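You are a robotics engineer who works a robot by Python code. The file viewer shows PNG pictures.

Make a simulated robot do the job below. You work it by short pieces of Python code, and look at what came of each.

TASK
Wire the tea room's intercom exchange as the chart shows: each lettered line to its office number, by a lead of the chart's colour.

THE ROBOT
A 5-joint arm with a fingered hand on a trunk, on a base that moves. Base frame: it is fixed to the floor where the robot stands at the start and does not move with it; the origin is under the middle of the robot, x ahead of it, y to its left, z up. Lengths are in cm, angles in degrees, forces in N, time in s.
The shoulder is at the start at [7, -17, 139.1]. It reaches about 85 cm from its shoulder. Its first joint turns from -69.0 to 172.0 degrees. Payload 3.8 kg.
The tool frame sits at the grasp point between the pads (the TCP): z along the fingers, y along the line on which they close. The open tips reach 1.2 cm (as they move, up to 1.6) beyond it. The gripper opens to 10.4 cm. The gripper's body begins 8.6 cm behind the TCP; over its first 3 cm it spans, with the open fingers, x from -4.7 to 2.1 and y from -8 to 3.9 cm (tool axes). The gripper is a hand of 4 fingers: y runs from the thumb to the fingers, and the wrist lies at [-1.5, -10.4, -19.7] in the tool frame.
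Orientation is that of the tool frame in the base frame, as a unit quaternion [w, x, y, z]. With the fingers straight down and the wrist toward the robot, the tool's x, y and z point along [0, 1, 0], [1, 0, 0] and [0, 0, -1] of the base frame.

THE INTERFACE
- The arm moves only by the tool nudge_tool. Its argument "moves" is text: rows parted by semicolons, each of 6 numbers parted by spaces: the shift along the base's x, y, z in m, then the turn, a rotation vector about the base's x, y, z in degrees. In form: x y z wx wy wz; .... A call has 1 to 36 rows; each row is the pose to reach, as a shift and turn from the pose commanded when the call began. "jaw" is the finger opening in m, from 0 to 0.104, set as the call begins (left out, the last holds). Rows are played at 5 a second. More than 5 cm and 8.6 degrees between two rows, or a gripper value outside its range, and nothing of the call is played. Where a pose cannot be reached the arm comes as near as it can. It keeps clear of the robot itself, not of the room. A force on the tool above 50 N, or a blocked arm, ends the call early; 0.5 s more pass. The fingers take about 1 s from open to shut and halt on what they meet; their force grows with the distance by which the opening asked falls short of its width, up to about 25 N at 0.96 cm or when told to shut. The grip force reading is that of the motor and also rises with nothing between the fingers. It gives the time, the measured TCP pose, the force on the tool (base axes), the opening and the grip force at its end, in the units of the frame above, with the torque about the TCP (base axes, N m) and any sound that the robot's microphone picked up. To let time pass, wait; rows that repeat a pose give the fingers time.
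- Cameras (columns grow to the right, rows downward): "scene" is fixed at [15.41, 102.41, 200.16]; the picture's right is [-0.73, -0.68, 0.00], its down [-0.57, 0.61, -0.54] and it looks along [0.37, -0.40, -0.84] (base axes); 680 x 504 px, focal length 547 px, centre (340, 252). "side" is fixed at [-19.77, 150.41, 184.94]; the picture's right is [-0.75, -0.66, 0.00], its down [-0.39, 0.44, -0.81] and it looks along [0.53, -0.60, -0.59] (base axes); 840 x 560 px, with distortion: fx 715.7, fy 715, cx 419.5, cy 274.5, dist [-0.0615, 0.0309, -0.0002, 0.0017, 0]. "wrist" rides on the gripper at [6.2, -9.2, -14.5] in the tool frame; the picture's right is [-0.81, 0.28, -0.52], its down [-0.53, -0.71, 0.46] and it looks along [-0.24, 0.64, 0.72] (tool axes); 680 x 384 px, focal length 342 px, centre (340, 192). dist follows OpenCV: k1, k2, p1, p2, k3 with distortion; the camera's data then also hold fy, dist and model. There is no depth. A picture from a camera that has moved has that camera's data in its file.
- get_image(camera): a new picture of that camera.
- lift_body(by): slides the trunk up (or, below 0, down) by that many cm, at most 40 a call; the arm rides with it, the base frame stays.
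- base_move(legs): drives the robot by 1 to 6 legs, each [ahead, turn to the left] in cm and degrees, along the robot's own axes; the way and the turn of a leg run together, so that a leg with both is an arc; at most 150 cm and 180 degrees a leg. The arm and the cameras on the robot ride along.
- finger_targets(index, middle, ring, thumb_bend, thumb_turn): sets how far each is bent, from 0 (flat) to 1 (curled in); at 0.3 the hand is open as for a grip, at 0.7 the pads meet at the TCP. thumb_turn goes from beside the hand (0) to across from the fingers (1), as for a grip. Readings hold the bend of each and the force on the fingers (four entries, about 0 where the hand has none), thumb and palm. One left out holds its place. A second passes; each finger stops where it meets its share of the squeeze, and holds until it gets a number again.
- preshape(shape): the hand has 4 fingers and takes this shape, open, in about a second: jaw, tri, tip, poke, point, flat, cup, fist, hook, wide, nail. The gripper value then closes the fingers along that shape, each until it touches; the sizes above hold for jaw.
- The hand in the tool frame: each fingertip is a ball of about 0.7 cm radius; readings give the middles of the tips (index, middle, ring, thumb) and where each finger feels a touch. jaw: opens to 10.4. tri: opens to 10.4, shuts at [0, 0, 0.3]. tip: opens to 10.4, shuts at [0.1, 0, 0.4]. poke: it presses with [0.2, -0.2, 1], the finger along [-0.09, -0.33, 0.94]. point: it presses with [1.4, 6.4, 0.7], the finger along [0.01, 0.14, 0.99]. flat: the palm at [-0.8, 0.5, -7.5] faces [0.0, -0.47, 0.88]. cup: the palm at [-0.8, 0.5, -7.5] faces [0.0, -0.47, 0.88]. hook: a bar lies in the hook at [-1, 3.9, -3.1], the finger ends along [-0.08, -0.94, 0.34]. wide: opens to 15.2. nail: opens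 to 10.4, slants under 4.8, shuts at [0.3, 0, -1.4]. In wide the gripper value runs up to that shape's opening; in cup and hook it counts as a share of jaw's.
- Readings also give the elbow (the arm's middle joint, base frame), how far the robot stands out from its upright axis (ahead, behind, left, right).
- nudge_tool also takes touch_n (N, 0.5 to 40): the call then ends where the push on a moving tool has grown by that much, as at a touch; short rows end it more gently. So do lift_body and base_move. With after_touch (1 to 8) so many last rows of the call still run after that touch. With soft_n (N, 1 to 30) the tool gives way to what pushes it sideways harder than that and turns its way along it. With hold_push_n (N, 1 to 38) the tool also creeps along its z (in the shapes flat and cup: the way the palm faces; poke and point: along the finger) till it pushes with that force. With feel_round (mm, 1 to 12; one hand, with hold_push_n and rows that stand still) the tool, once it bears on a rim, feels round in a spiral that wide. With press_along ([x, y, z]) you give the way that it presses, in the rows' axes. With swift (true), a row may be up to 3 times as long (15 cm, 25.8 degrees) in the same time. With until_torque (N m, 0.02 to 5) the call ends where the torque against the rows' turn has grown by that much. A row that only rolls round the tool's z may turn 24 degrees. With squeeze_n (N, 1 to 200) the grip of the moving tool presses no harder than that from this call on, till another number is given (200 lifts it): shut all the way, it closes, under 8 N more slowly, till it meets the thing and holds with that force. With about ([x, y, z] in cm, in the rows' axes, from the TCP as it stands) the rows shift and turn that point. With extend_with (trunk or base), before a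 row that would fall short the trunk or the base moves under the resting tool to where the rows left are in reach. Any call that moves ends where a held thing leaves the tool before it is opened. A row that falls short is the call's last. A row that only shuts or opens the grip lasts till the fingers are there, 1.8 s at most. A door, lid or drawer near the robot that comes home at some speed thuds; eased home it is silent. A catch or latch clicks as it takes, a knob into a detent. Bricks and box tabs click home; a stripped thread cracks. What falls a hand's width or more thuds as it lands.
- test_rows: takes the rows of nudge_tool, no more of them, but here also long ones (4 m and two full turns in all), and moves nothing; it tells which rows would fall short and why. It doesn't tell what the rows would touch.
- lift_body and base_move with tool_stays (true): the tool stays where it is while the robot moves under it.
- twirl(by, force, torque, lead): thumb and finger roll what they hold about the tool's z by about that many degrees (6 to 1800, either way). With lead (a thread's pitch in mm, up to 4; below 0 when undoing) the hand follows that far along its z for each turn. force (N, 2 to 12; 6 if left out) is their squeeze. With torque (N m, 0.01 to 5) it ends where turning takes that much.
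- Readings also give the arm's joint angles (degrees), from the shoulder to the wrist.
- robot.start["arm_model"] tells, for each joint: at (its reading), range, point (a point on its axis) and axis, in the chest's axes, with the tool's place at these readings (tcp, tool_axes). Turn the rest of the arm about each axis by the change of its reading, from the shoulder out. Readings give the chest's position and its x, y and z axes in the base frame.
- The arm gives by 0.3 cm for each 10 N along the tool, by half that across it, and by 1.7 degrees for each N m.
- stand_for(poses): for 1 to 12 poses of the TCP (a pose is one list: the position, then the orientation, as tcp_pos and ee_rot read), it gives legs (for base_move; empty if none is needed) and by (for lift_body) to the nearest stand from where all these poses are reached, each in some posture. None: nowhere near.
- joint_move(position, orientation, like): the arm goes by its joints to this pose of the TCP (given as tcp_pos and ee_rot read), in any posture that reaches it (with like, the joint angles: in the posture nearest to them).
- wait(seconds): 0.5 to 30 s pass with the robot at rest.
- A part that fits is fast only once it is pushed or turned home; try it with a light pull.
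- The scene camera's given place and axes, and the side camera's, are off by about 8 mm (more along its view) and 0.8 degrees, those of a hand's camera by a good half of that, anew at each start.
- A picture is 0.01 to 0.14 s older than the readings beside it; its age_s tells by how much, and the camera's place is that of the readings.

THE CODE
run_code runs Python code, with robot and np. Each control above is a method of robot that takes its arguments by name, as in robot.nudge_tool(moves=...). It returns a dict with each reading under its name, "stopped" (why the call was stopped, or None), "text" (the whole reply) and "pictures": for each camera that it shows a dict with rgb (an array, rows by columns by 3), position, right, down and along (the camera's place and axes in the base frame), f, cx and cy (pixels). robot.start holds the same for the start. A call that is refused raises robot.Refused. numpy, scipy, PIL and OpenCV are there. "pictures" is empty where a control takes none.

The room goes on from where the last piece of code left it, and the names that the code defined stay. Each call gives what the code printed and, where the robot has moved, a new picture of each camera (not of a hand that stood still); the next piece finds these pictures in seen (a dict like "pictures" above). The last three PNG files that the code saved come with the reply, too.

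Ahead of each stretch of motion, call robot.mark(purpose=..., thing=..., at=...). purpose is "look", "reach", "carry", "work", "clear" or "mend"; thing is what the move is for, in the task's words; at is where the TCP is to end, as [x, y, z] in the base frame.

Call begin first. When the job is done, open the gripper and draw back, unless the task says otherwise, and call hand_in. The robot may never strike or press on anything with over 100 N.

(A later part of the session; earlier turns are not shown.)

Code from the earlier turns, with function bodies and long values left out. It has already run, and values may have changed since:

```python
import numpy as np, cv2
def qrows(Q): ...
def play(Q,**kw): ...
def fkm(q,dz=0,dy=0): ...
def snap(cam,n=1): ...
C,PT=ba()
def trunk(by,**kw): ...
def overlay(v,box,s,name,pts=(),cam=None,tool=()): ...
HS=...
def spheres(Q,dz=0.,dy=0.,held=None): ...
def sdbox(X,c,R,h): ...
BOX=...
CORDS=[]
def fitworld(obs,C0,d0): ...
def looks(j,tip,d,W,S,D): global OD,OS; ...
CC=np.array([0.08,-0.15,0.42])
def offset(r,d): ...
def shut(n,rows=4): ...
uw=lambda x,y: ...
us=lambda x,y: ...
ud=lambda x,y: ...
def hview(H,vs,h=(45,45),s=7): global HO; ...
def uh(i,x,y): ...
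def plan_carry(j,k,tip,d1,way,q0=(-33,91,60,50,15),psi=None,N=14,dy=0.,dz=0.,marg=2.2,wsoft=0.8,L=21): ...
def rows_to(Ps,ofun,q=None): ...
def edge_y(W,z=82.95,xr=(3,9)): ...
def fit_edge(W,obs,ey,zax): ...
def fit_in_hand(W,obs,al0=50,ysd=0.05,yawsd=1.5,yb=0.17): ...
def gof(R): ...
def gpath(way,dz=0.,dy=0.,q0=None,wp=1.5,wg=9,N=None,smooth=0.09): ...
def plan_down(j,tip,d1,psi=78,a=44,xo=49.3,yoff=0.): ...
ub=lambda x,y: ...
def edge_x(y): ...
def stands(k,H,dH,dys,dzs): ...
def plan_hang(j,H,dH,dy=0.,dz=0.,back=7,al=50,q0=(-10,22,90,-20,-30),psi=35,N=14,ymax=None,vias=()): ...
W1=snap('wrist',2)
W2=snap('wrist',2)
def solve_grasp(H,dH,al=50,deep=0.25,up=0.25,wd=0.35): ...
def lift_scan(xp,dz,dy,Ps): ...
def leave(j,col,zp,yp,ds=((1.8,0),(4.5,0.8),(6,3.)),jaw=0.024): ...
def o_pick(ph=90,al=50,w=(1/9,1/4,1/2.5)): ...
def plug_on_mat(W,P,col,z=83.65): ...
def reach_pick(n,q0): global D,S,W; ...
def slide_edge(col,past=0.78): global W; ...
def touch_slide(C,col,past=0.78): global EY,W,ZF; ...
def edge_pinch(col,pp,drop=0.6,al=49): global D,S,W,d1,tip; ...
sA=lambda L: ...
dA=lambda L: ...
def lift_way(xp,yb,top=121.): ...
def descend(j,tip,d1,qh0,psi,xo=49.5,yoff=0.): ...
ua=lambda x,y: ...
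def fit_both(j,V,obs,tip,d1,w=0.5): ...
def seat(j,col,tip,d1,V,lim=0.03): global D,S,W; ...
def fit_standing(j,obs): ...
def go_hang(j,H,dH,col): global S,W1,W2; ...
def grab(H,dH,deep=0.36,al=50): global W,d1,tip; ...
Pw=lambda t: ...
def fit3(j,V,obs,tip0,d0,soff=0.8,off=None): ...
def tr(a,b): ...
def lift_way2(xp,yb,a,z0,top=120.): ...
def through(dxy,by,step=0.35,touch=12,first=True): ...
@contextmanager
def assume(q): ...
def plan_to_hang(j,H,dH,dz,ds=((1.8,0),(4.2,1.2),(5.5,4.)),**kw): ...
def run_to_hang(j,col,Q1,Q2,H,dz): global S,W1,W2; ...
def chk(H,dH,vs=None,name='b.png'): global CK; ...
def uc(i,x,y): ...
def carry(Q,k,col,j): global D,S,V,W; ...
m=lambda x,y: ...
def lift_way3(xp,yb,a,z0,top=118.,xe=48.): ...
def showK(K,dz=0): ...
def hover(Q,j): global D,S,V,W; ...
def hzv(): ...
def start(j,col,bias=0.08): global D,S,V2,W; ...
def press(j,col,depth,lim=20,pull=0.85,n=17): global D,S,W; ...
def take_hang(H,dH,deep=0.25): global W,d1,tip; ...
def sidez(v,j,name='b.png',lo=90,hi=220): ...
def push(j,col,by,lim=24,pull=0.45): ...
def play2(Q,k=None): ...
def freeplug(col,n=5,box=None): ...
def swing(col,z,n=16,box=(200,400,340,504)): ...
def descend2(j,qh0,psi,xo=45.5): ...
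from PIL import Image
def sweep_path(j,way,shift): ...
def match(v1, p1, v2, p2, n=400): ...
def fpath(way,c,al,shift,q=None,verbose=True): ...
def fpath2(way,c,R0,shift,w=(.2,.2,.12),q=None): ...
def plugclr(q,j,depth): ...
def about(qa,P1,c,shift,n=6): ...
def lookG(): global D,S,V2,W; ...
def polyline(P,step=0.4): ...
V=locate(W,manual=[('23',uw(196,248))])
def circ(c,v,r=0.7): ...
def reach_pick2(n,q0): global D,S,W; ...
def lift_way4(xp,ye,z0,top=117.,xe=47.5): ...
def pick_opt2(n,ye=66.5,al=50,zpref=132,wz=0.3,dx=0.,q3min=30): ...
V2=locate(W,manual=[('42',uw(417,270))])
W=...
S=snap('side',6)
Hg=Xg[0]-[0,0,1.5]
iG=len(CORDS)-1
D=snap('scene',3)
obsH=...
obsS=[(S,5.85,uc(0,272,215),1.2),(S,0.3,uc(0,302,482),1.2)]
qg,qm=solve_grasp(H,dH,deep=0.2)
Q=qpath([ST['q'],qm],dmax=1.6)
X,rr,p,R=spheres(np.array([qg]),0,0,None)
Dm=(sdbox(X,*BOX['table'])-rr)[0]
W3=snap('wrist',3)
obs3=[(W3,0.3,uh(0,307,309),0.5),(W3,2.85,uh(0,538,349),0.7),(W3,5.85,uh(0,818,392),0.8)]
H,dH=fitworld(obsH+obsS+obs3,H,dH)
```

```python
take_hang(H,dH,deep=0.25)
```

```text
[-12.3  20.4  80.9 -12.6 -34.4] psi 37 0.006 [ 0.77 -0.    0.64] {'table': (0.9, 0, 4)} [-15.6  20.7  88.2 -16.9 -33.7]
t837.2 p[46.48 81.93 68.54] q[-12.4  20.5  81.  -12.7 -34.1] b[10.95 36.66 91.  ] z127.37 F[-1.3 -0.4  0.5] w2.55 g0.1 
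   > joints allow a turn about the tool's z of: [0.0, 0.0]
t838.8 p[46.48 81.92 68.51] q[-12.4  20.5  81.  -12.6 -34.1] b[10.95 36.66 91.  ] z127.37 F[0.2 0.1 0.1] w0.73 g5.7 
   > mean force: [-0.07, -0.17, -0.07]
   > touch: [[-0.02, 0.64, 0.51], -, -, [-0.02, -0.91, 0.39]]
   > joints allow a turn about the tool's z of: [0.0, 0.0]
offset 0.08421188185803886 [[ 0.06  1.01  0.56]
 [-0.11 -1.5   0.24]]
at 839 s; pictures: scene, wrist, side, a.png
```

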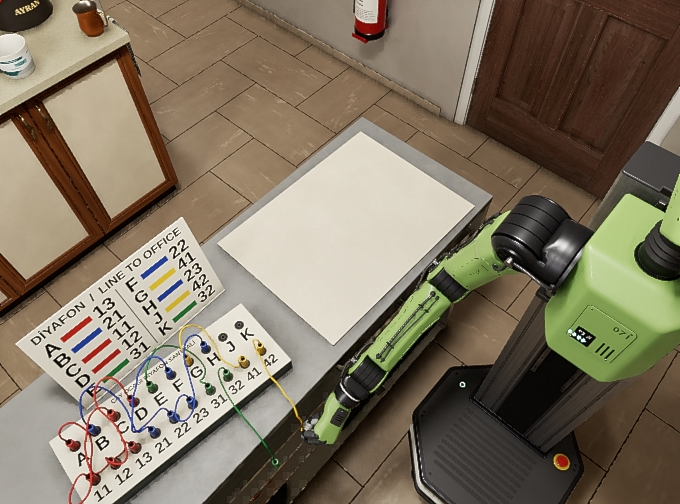

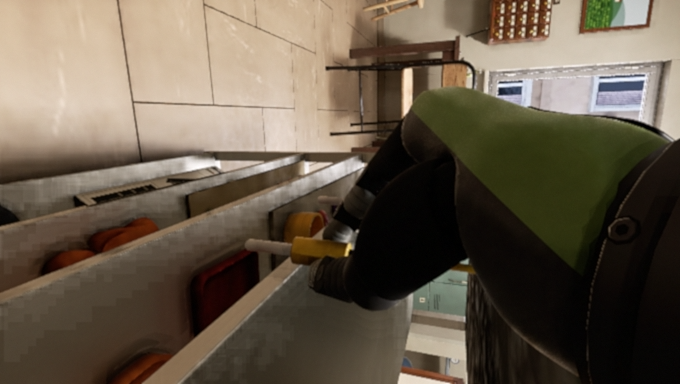

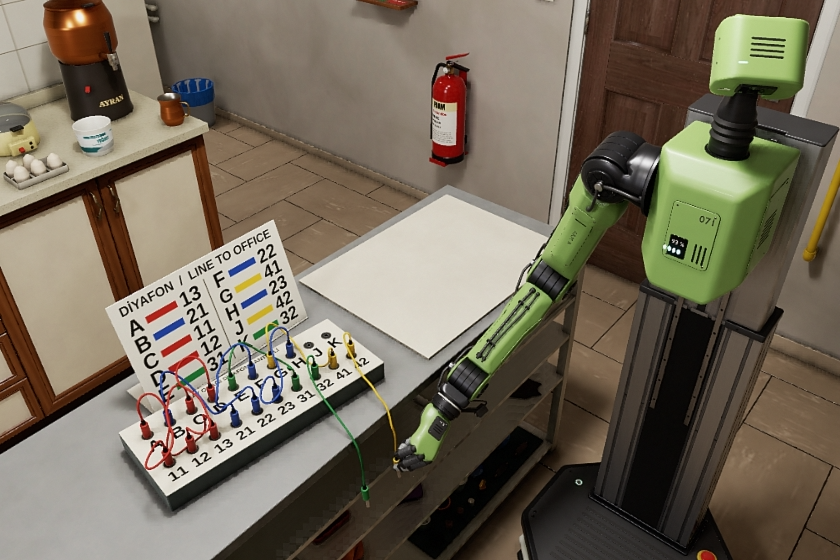

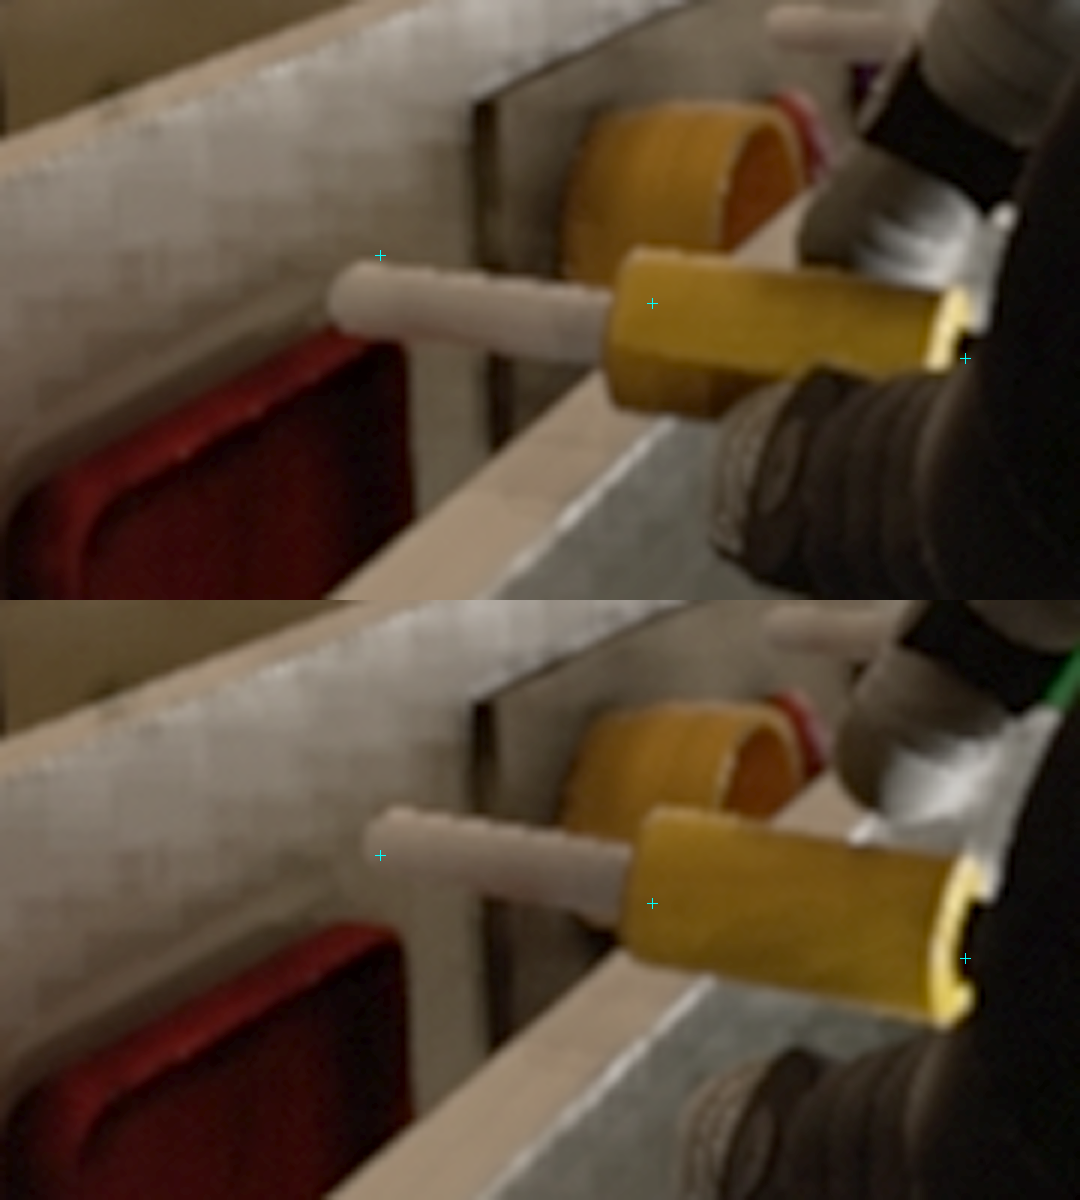

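```python
tip,d1=fit_in_hand(W,[(0.3,uw(364,299),0.5),(None,uw(590,326),0.4),(2.85,uw(633,331),0.8),(5.85,uw(958,368),2)],al0=50,yawsd=1.7)
print({n:np.round(PT[n],1) for n in ['H','J','K','32','41','42']})
Q,qh=plan_carry('42','J',tip,d1,[(44.3,81,79),(46,80.5,90),(52,80.5,100),(60,81.5,106),(68,82.5,106),(70.6,82.5,100)],q0=(-35,85,68,42,9))
for q in Q[::2]:
    p,R=fkm(q); print(np.round(q),np.round(p+R@CC,1),np.round(R@d1,2))
print(robot.test_rows(moves=qrows(Q))['text'][:300] if len(Q)<=36 else 'long')
```

```text
alpha 53.3 yaw -5.2 along 0.54 offset 0.11 y -0.03 ct [-0.03 -0.07  0.4 ] res [ 1.1 -0.4  0.1 -1.3 -0.  -0.8  0.3 -0.6 -3. ]
{'H': array([71. , 87. , 87.1]), 'J': array([70.6, 82.5, 87.1]), 'K': array([70.1, 78. , 87.1]), '32': array([62.6, 87.8, 87.1]), '41': array([62.1, 83.4, 87.1]), '42': array([61.7, 78.9, 87.1])}
hover [-30.2  79.8  65.1  45.1   7.9] psi 72 0.0 {'soft': (3.2, 0, 19)} home {'panel': (2.0, 0, 4), 'soft': (2.7, 0, 0)}
21 {'table': (2.3, 2, 5), 'mat': (3.3, 4, 18), 'soft': (3.2, 18, 19)}
[-15.  22.  84. -11. -31.] [46.3 81.8 69.7] [-0.11 -0.07 -0.99]
[-23.  28.  95.  -2. -19.] [44.7 81.2 76.1] [-0.23  0.09 -0.97]
[-28.  40. 100.  10.  -6.] [44.1 80.8 82.5] [-0.38  0.15 -0.91]
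[-30.  53.  98.  27.   6.] [44.8 81.1 87.8] [-0.47  0.11 -0.88]
[-30.  64.  91.  44.  13.] [47.1 80.9 92. ] [-0.5   0.03 -0.87]
[-28.  74.  82.  61.  20.] [50.6 80.9 97.3] [-0.49 -0.06 -0.87]
[-25.  81.  72.  73.  24.] [ 55.2  81.2 102. ] [-0.44 -0.09 -0.89]
[-23.  86.  63.  77.  25.] [ 60.9  81.9 105.1] [-0.36 -0.07 -0.93]
[-25.  87.  57.  72.  21.] [ 67.2  82.6 104.3] [-0.23 -0.01 -0.97]
[-28.  83.  60.  58.  14.] [70.2 82.6 98.6] [-0.1   0.01 -1.  ]
[-30.  80.  65.  45.   8.] [70.5 82.3 93.8] [ 0. -0. -1.]
every row is in reach
fingertips at the last pose, as now bent (base frame): [[69.4, 82.9, 94.0], [69.4, 78.4, 98.2], [70.0, 78.4, 100.0], [71.7, 81.8, 94.0]]
at 839 s; pictures: scene, wrist, side
```

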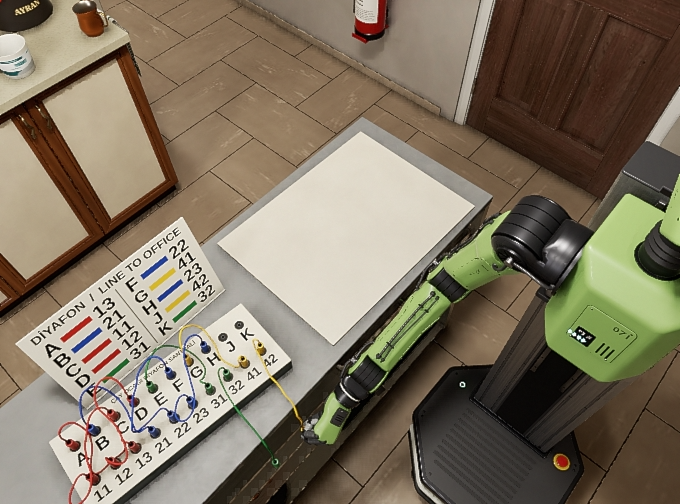

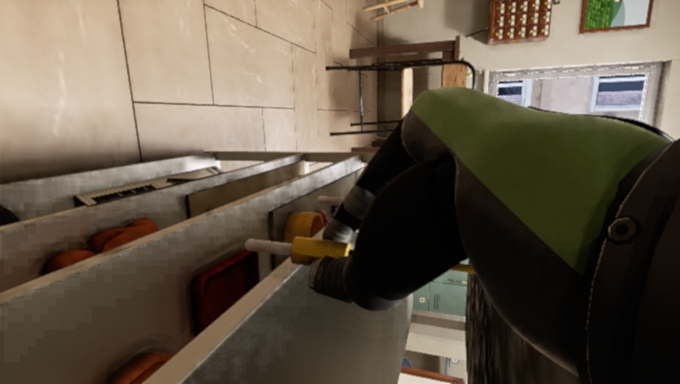

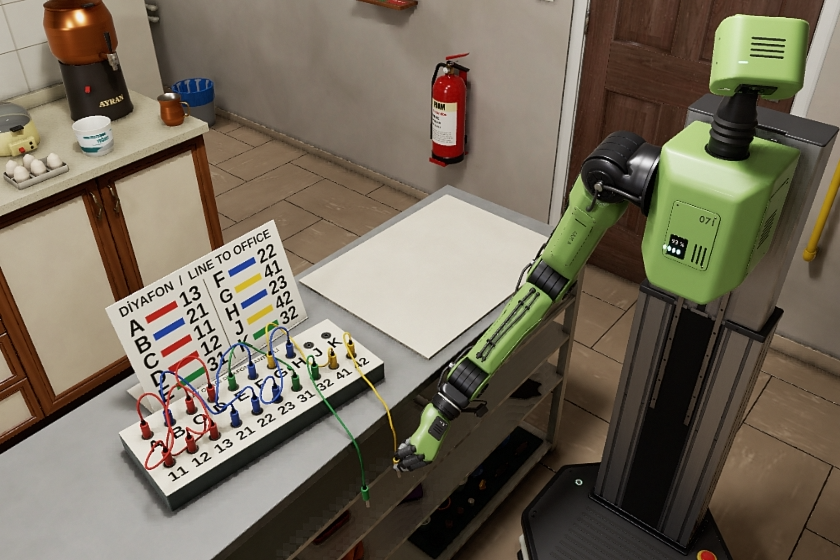

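```python
carry(Q,'J','yellow','42')
```

```text
t843.6 p[70.35 82.3  94.25] q[-30.1  80.   64.9  45.    7.9] b[10.95 36.67 91.  ] z127.07 F[-0.2 -0.2  0.2] w0.52 g6.0 
   > touch: [[0.16, 0.55, 0.5], -, -, [0.01, -0.91, 0.49]]
   > joints allow a turn about the tool's z of: [0.0, 0.0]
offset 0.07230124253948408
J 0.73 [-0.   -0.13]; K 0.77 [ 0.03 -0.09]; 
shift [ 0.01  0.03  0.05  0.01 -0.   -0.06] res [ 0.1  0.4  0.  -0.3]
at 844 s; pictures: scene, wrist, side, a.png
```

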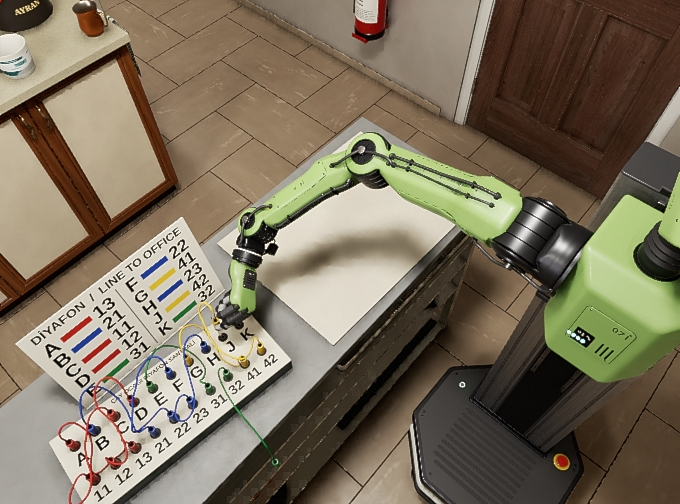

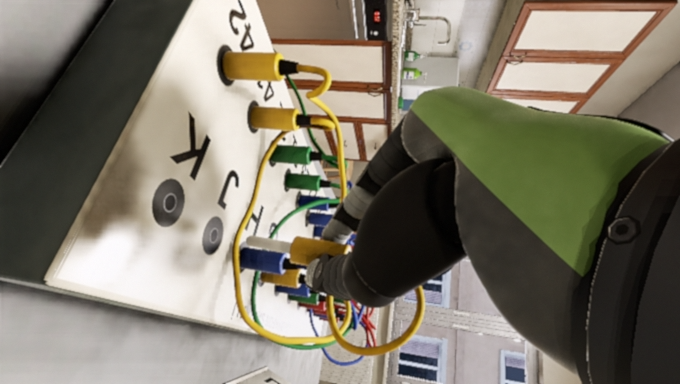

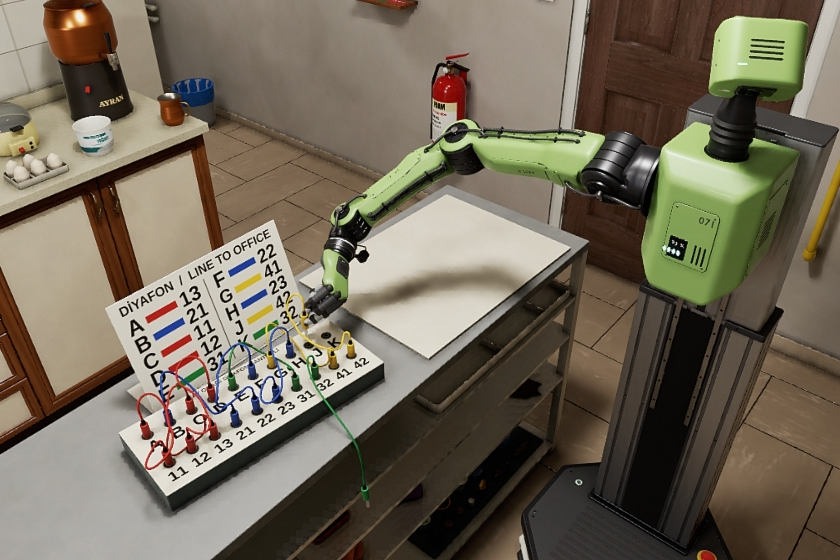

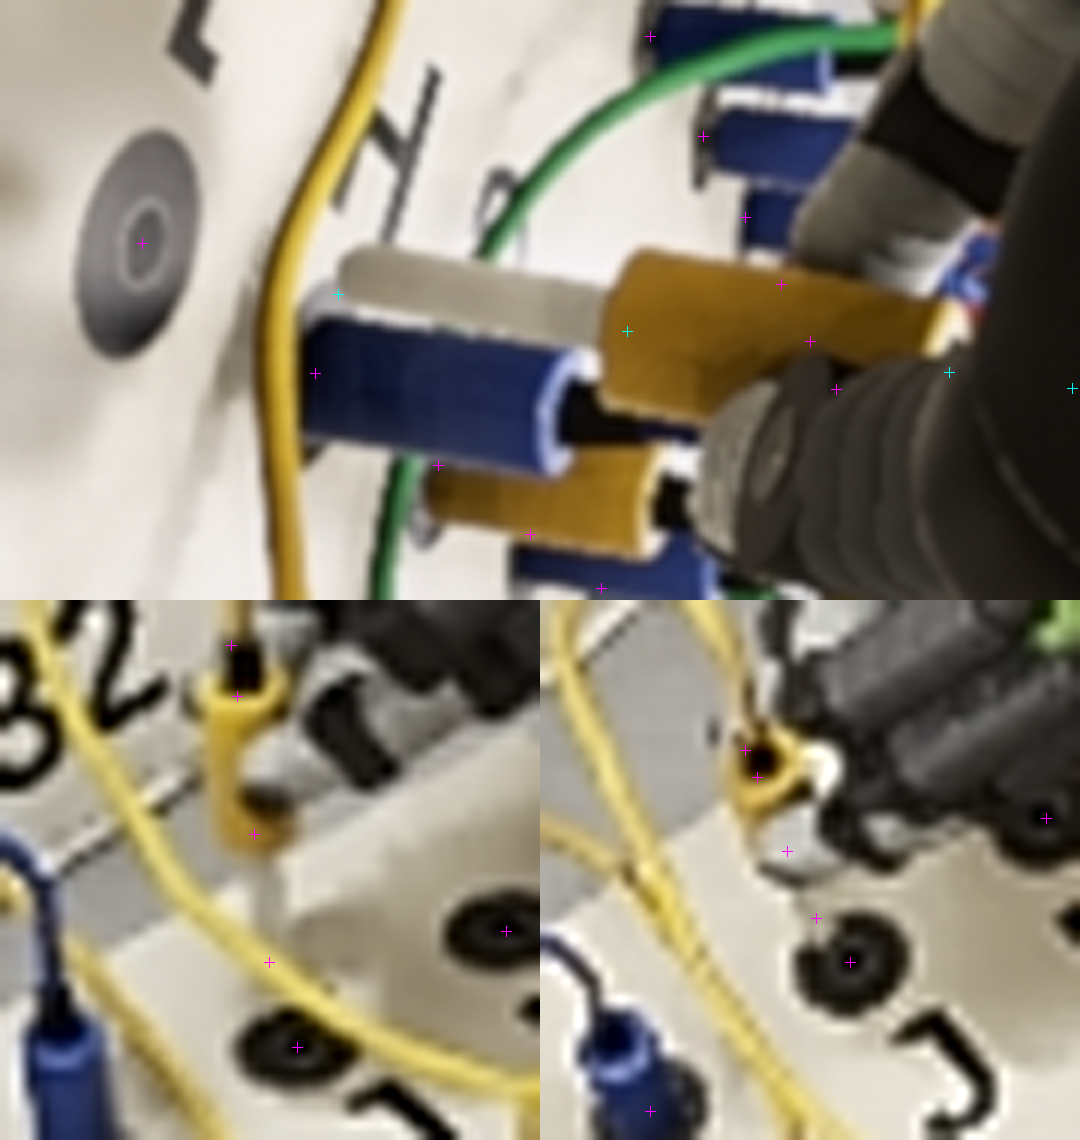

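```python
obs=[(V,0.3,uw(371,278),0.5),(V,None,uw(585,316),0.4),(V,2.85,uw(630,326),0.8),(V,5.85,uw(950,374),1.5),
     (S,None,us(267,895),0.5),(S,2.85,us(256,826),1.0),(S,5.85,us(243,690),0.5),(D,5.85,ud(764,766),0.6)]
t3,d3=fit3('J',V,obs,tip,d1); t2,d2=fit_both('J',V,obs,tip,d1)
print(t3,d3,t2,d2,tip,d1)
```

```text
alpha 53.4 yaw -2.4 pinch s=4.72 perp 0.05 side off [-0.25  0.26] res [ 0.1  0.3 -0.  -0.4 -0.6 -0.   0.5  0.3  0.4  0.4 -0.3 -0.3 -0.2 -0.3  0.5  0.3 -0.  -0.3  0.3]
world d [-0.04  0.03 -1.  ] tip rel jack [0.03 0.07 2.02]
tip [ 3.87 -0.41  3.29] d [ 0.8  -0.05  0.59] alpha 53.6 yaw -2.9 len 4.32 off [ 0.06 -0.04 -0.09] res [ 0.3  0.6 -0.3 -0.3 -0.7 -0.1  0.2  0.4  0.4  0.4 -0.3 -0.1 -0.5  0.5 -0.7  0.4 -0.2  0.   0.2]
alpha 54.0 yaw -2.4 along 0.45 offset 0.17 y -0.02 ct [ 0.07 -0.11  0.45] res [ 0.6  0.  -0.  -0.6 -0.5 -0.5  0.7 -0.3 -1.6]
[-0.03  0.01 -1.  ] [0.03 0.14 2.  ]
[-0.04  0.01 -1.  ] [-0.02  0.26  1.95]
[ 3.89 -0.43  3.22] [ 0.8  -0.04  0.6 ] [ 3.87 -0.37  3.34] [ 0.81 -0.05  0.59] [ 3.81 -0.54  3.4 ] [ 0.8  -0.09  0.59]
at 844 s; pictures: none, as the robot has not moved
```

```python
tip=0.6*t3+0.4*t2; d1=d3+d2; d1/=np.linalg.norm(d1)
start('J','yellow',bias=0.03)
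```

```text
enter [-30.4  77.1  69.6  33.9   6. ] 0.003 psi 64
t845.2 p[70.23 82.29 91.3 ] q[-30.6  77.3  69.7  34.1   6.1] b[10.95 36.66 91.  ] z127.06 F[ 0.4 -0.5 -0.4] w0.52 g5.8 
   > touch: [[0.18, 0.51, 0.51], -, -, [-0.04, -0.97, 0.51]]
   > joints allow a turn about the tool's z of: [0.0, 0.0]
tip rel. jack [-0.03 -0.03 -0.87] offset 0.12
{'panel': (2.1, 0, 4), 'soft': (2.3, 0, 0)}
K 0.69 [ 0.   -0.24]; 
shift [ 0.01  0.11  0.07 -0.01 -0.    0.  ] res [0.1 0. ]
at 845 s; pictures: scene, wrist, side, a.png
```

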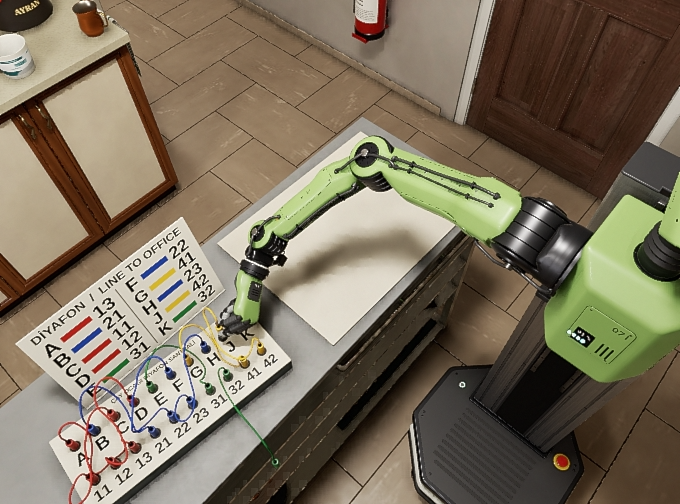

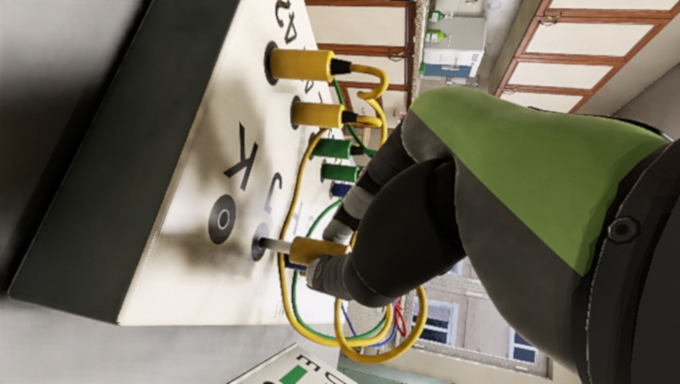

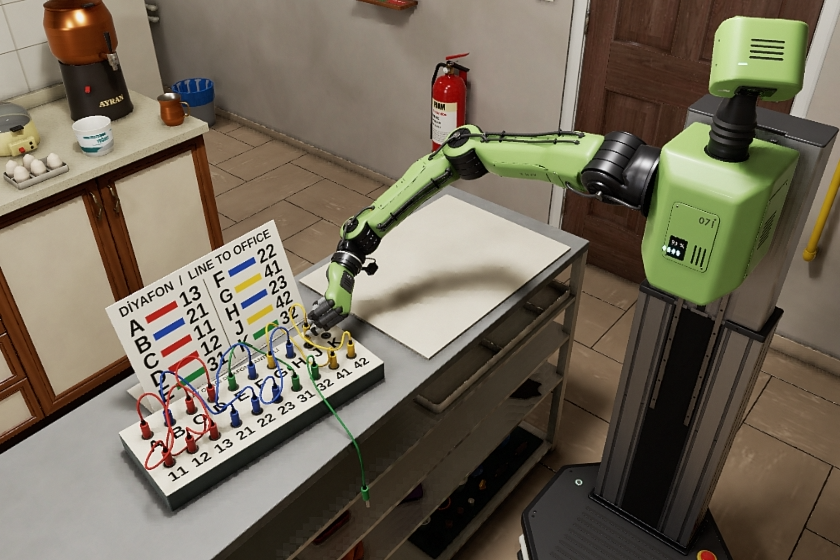

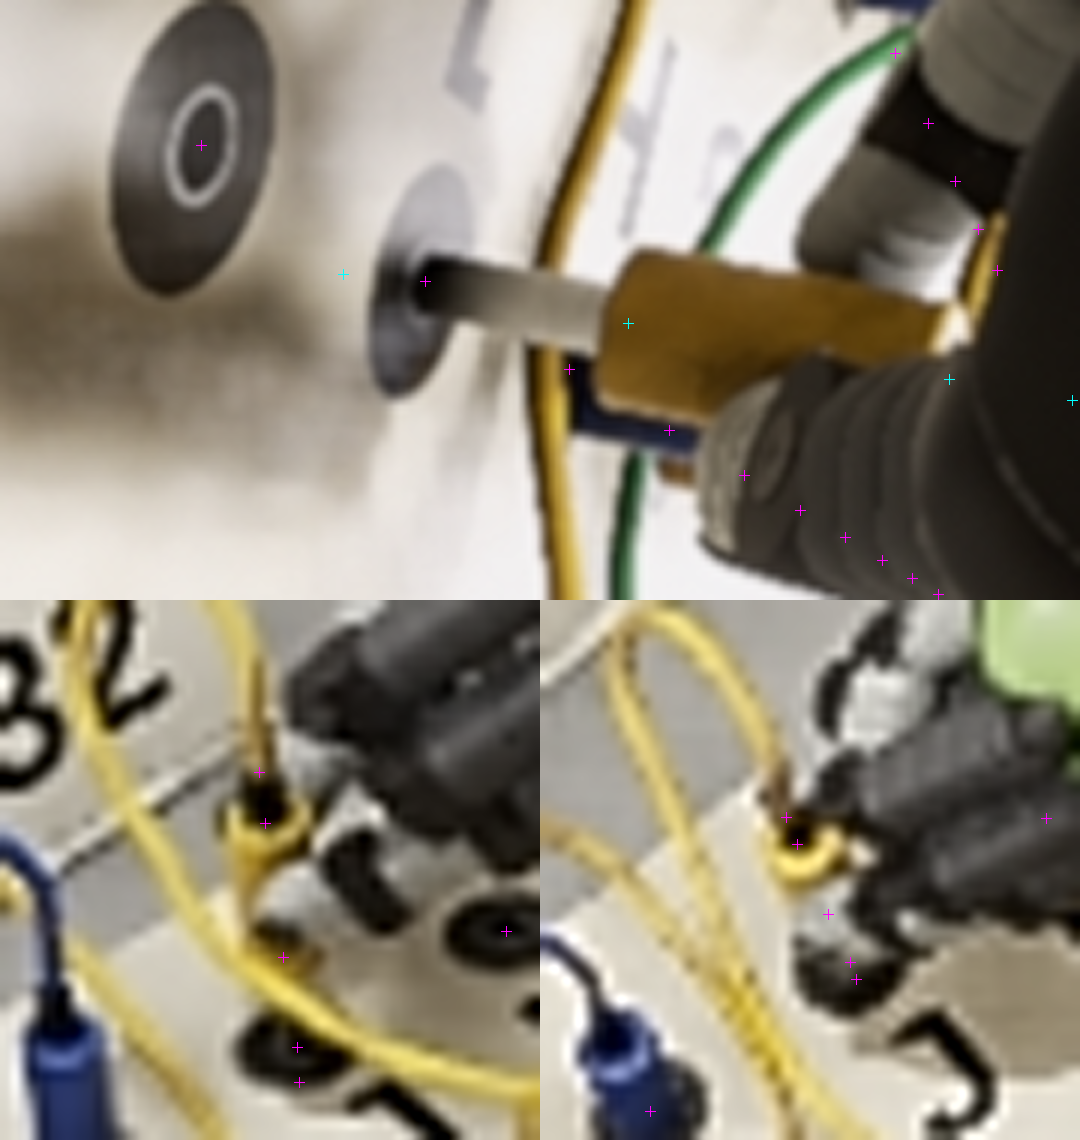

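```python
T,dd=fit_standing('J',[(V2,None,uw(470,291),0.5),(V2,None,uw(585,314),0.4),(V2,2.85,uw(626,328),0.8),(V2,5.85,uw(948,380),1.5),(S,5.85,us(265,824),0.5),(D,5.85,ud(799,844),0.6)])
lean=np.degrees(np.arccos(-dd[2])); print(lean)
if lean<2.6:
    r=trunk(-0.7,touch_n=6)
    r=shut(17,3); print('offset',offset(r,d1))
    W=snap('wrist',3);S=snap('side',4);D=snap('scene',3); looks('J',tip,d1,W,S,D)
```

```text
depth 0.84 lean deg [ 0.94 -0.08] [ 0.4  0.   0.1 -1.2 -0.2  0.3 -0.2 -0.3 -0.4 -0.2  0.2  0. ]
0.9458341836803356
t846.2 p[70.07 82.26 90.74] q[-30.5  77.2  69.8  34.1   6.1] b[10.95 36.66 91.  ] z126.54 F[-0.5  0.3  3.4] w0.55 g5.6 
   > touch: [[-0.03, 0.58, 0.51], -, -, [-0.09, -0.93, 0.41]]
t847.0 p[70.08 82.22 90.69] q[-30.5  77.2  69.8  34.    6. ] b[10.95 36.66 91.  ] z126.54 F[-0.6  0.8  2.2] w0.48 g17.1 
   > mean force: [-0.37, 0.14, 2.35]
   > touch: [[0.11, 0.55, 0.54], -, -, [-0.19, -0.83, 0.4]]
   > joints allow a turn about the tool's z of: [0.0, 0.0]
offset 0.16939021069661833
at 847 s; pictures: scene, wrist, side, a.png
```

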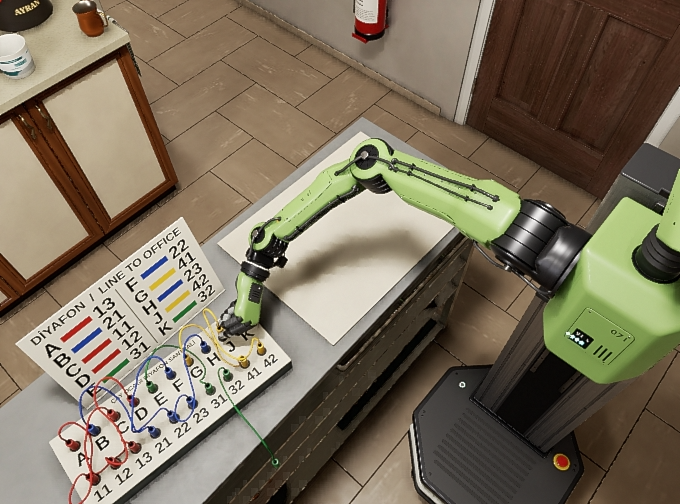

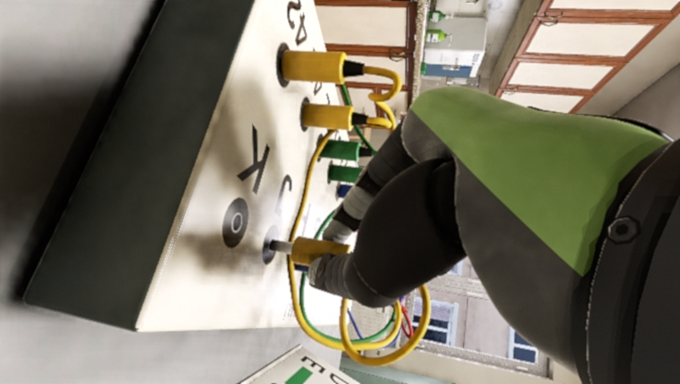

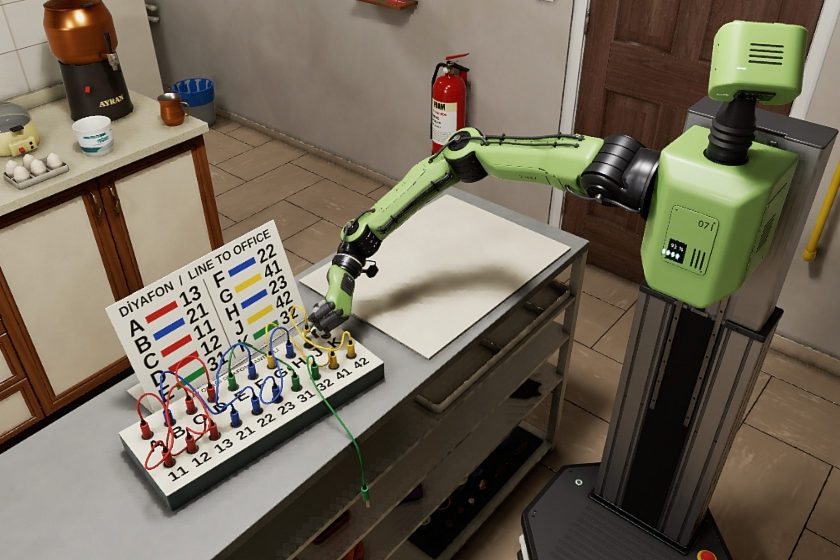

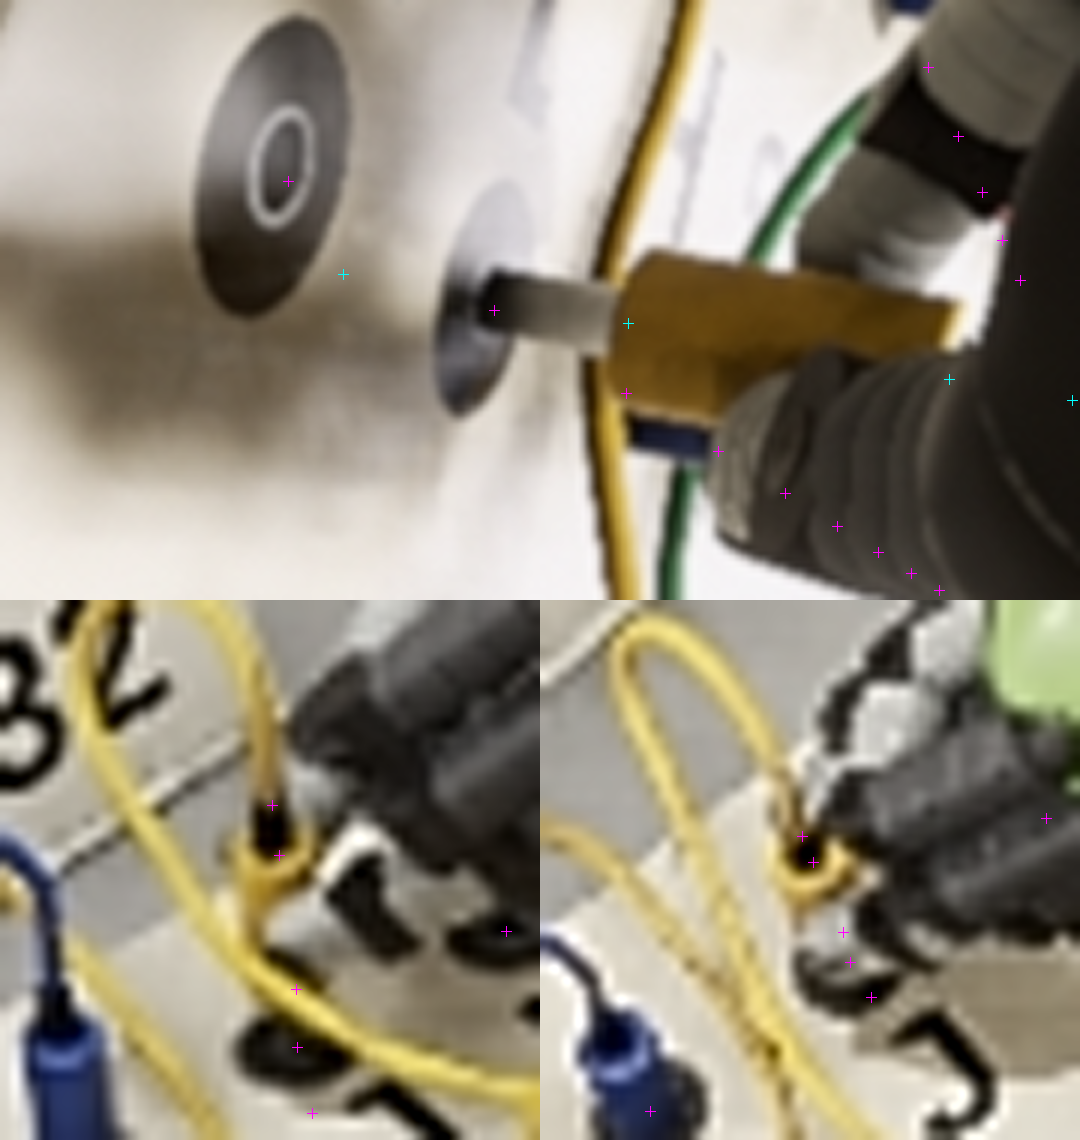

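```python
ok=push('J','yellow',2.3,lim=17,pull=0.35)
W=snap('wrist',3);S=snap('side',4);D=snap('scene',3); looks('J',tip,d1,W,S,D); print(ok)
```

```text
t849.4 p[70.07 82.33 89.06] q[-30.2  77.5  69.4  34.8   5.9] b[10.95 36.66 90.9 ] z124.21 F[-1.6 -4.7  8.8] w0.48 g17.2 STOP: the force on the tool changed by as much as was asked; the commanded pose is now the measured one
   > touch: [[-0.05, 0.55, 0.47], -, -, [-0.18, -0.92, 0.42]]
   > heard: snap
   > stopped: the force on the tool changed by as much as was asked; the commanded pose is now the measured one
t850.5 p[70.23 82.47 89.13] q[-30.4  77.3  69.6  34.5   6. ] b[10.95 36.67 91.  ] z125.08 F[-1.2 -2.8 -5.9] w0.45 g16.6 
   > touch: [[0.1, 0.62, 0.47], -, -, [-0.08, -0.93, 0.4]]
pull 5.9 N
True
at 850 s; pictures: scene, wrist, side, a.png
```

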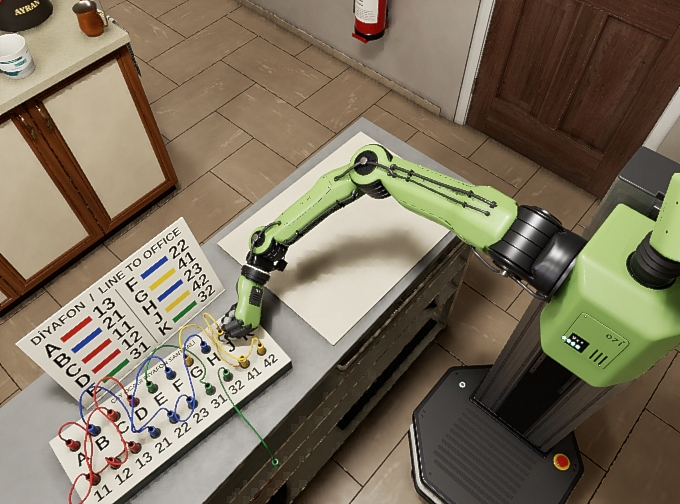

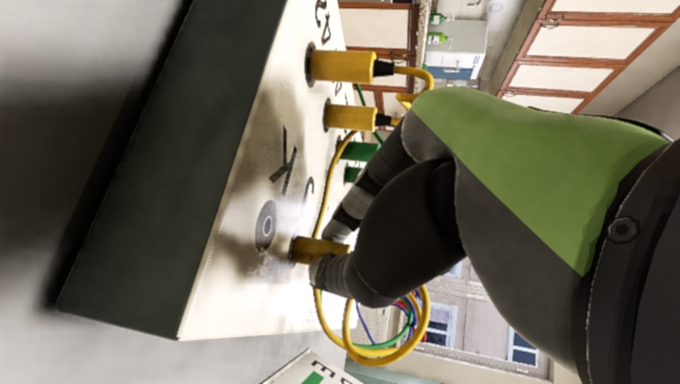

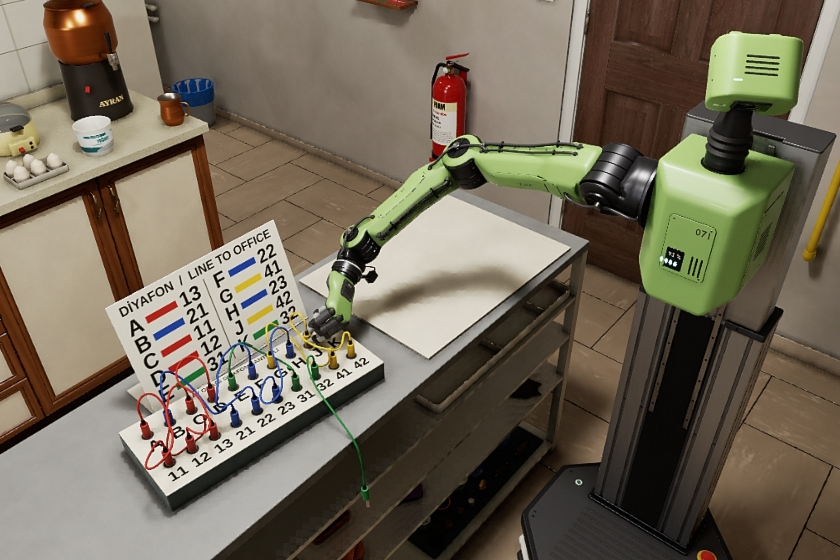

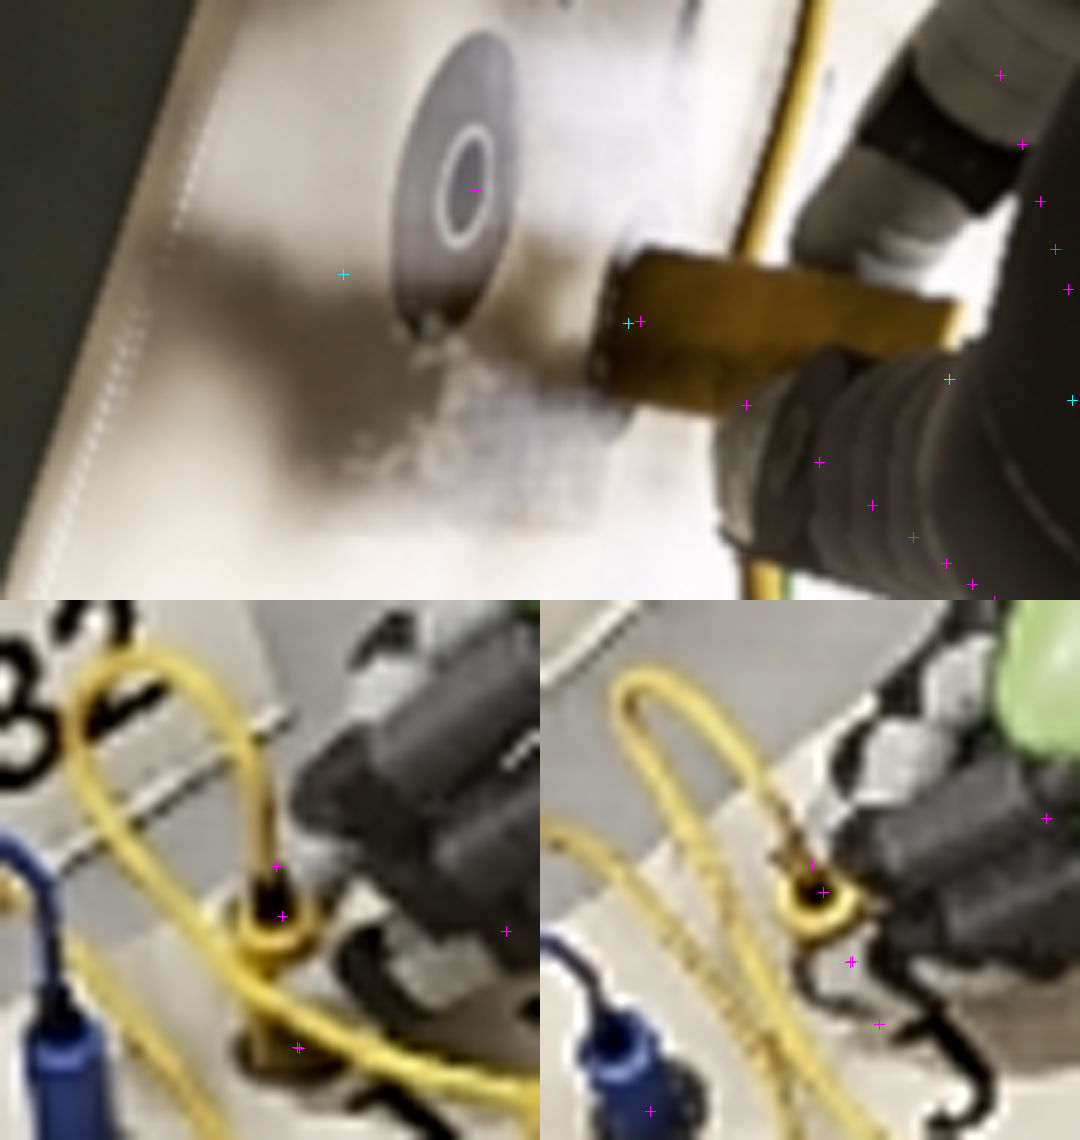

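```python
print(len(CORDS),iG)
for i,c in enumerate(CORDS): print(i,np.round(np.array(c)[[0,len(c)//2,-1]],1).tolist())
print(Hg)
S=snap('side',6);D=snap('scene',6); chk(Hg,dH,[S,D])
```

```text
8 7
0 [[74.2, 118.3, 91.6], [68.8, 116.9, 89.9], [65.1, 110.1, 91.8]]
1 [[73.7, 113.7, 91.3], [77.1, 107.3, 90.4], [64.4, 105.7, 91.8]]
2 [[73.3, 109.3, 91.3], [65.8, 118.7, 91.8], [65.7, 119.1, 91.3]]
3 [[65.3, 114.6, 91.3], [69.3, 109.4, 93.5], [72.8, 104.8, 91.3]]
4 [[63.2, 92.1, 91.0], [77.1, 92.8, 89.0], [72.6, 100.2, 91.0]]
5 [[62.1, 83.4, 91.2], [71.5, 85.8, 87.7], [71.5, 91.4, 91.3]]
6 [[63.5, 96.8, 91.2], [69.3, 93.2, 89.9], [71.0, 87.0, 91.4]]
7 [[62.6, 87.8, 91.3], [50.9, 90.7, 86.4], [46.5, 91.4, 71.2]]
[46.47 91.4  68.18]
at 850 s; pictures: b.png
```

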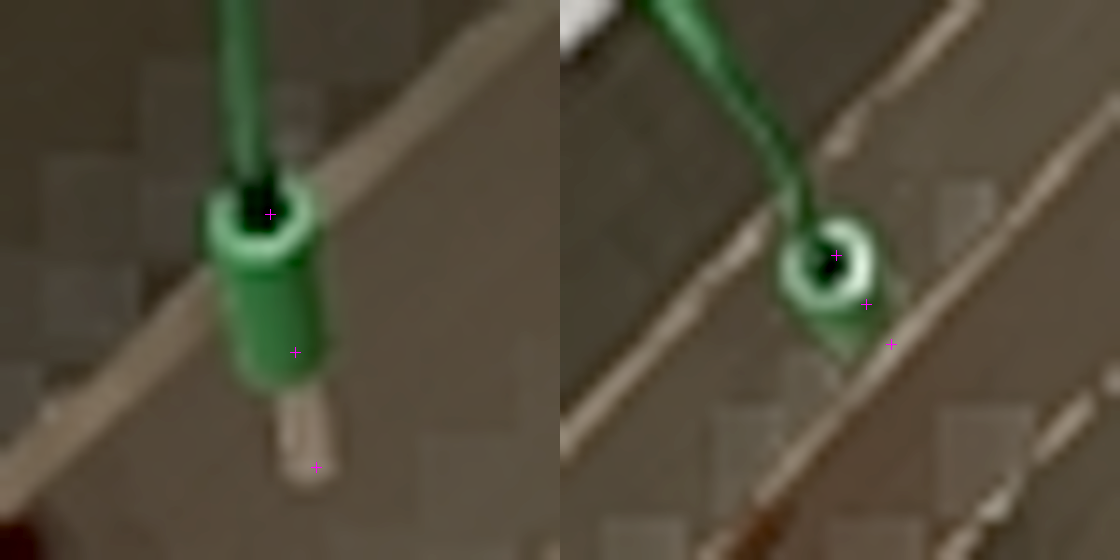

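```python
obsS=[(S,5.85,uc(0,262,217),1.0),(S,0.3,uc(0,309,465),1.0),(D,5.85,uc(1,828,264),1.0)]
hview(Hg,[W1,W2],h=(60,36),s=7)
a=overlay(S,(255,295,385,385),7,None); b=overlay(D,(170,290,300,380),7,None)
Image.fromarray(np.hstack([a,b])).save('b.png')
```

```text
at 850 s; pictures: a.png, b.png
```

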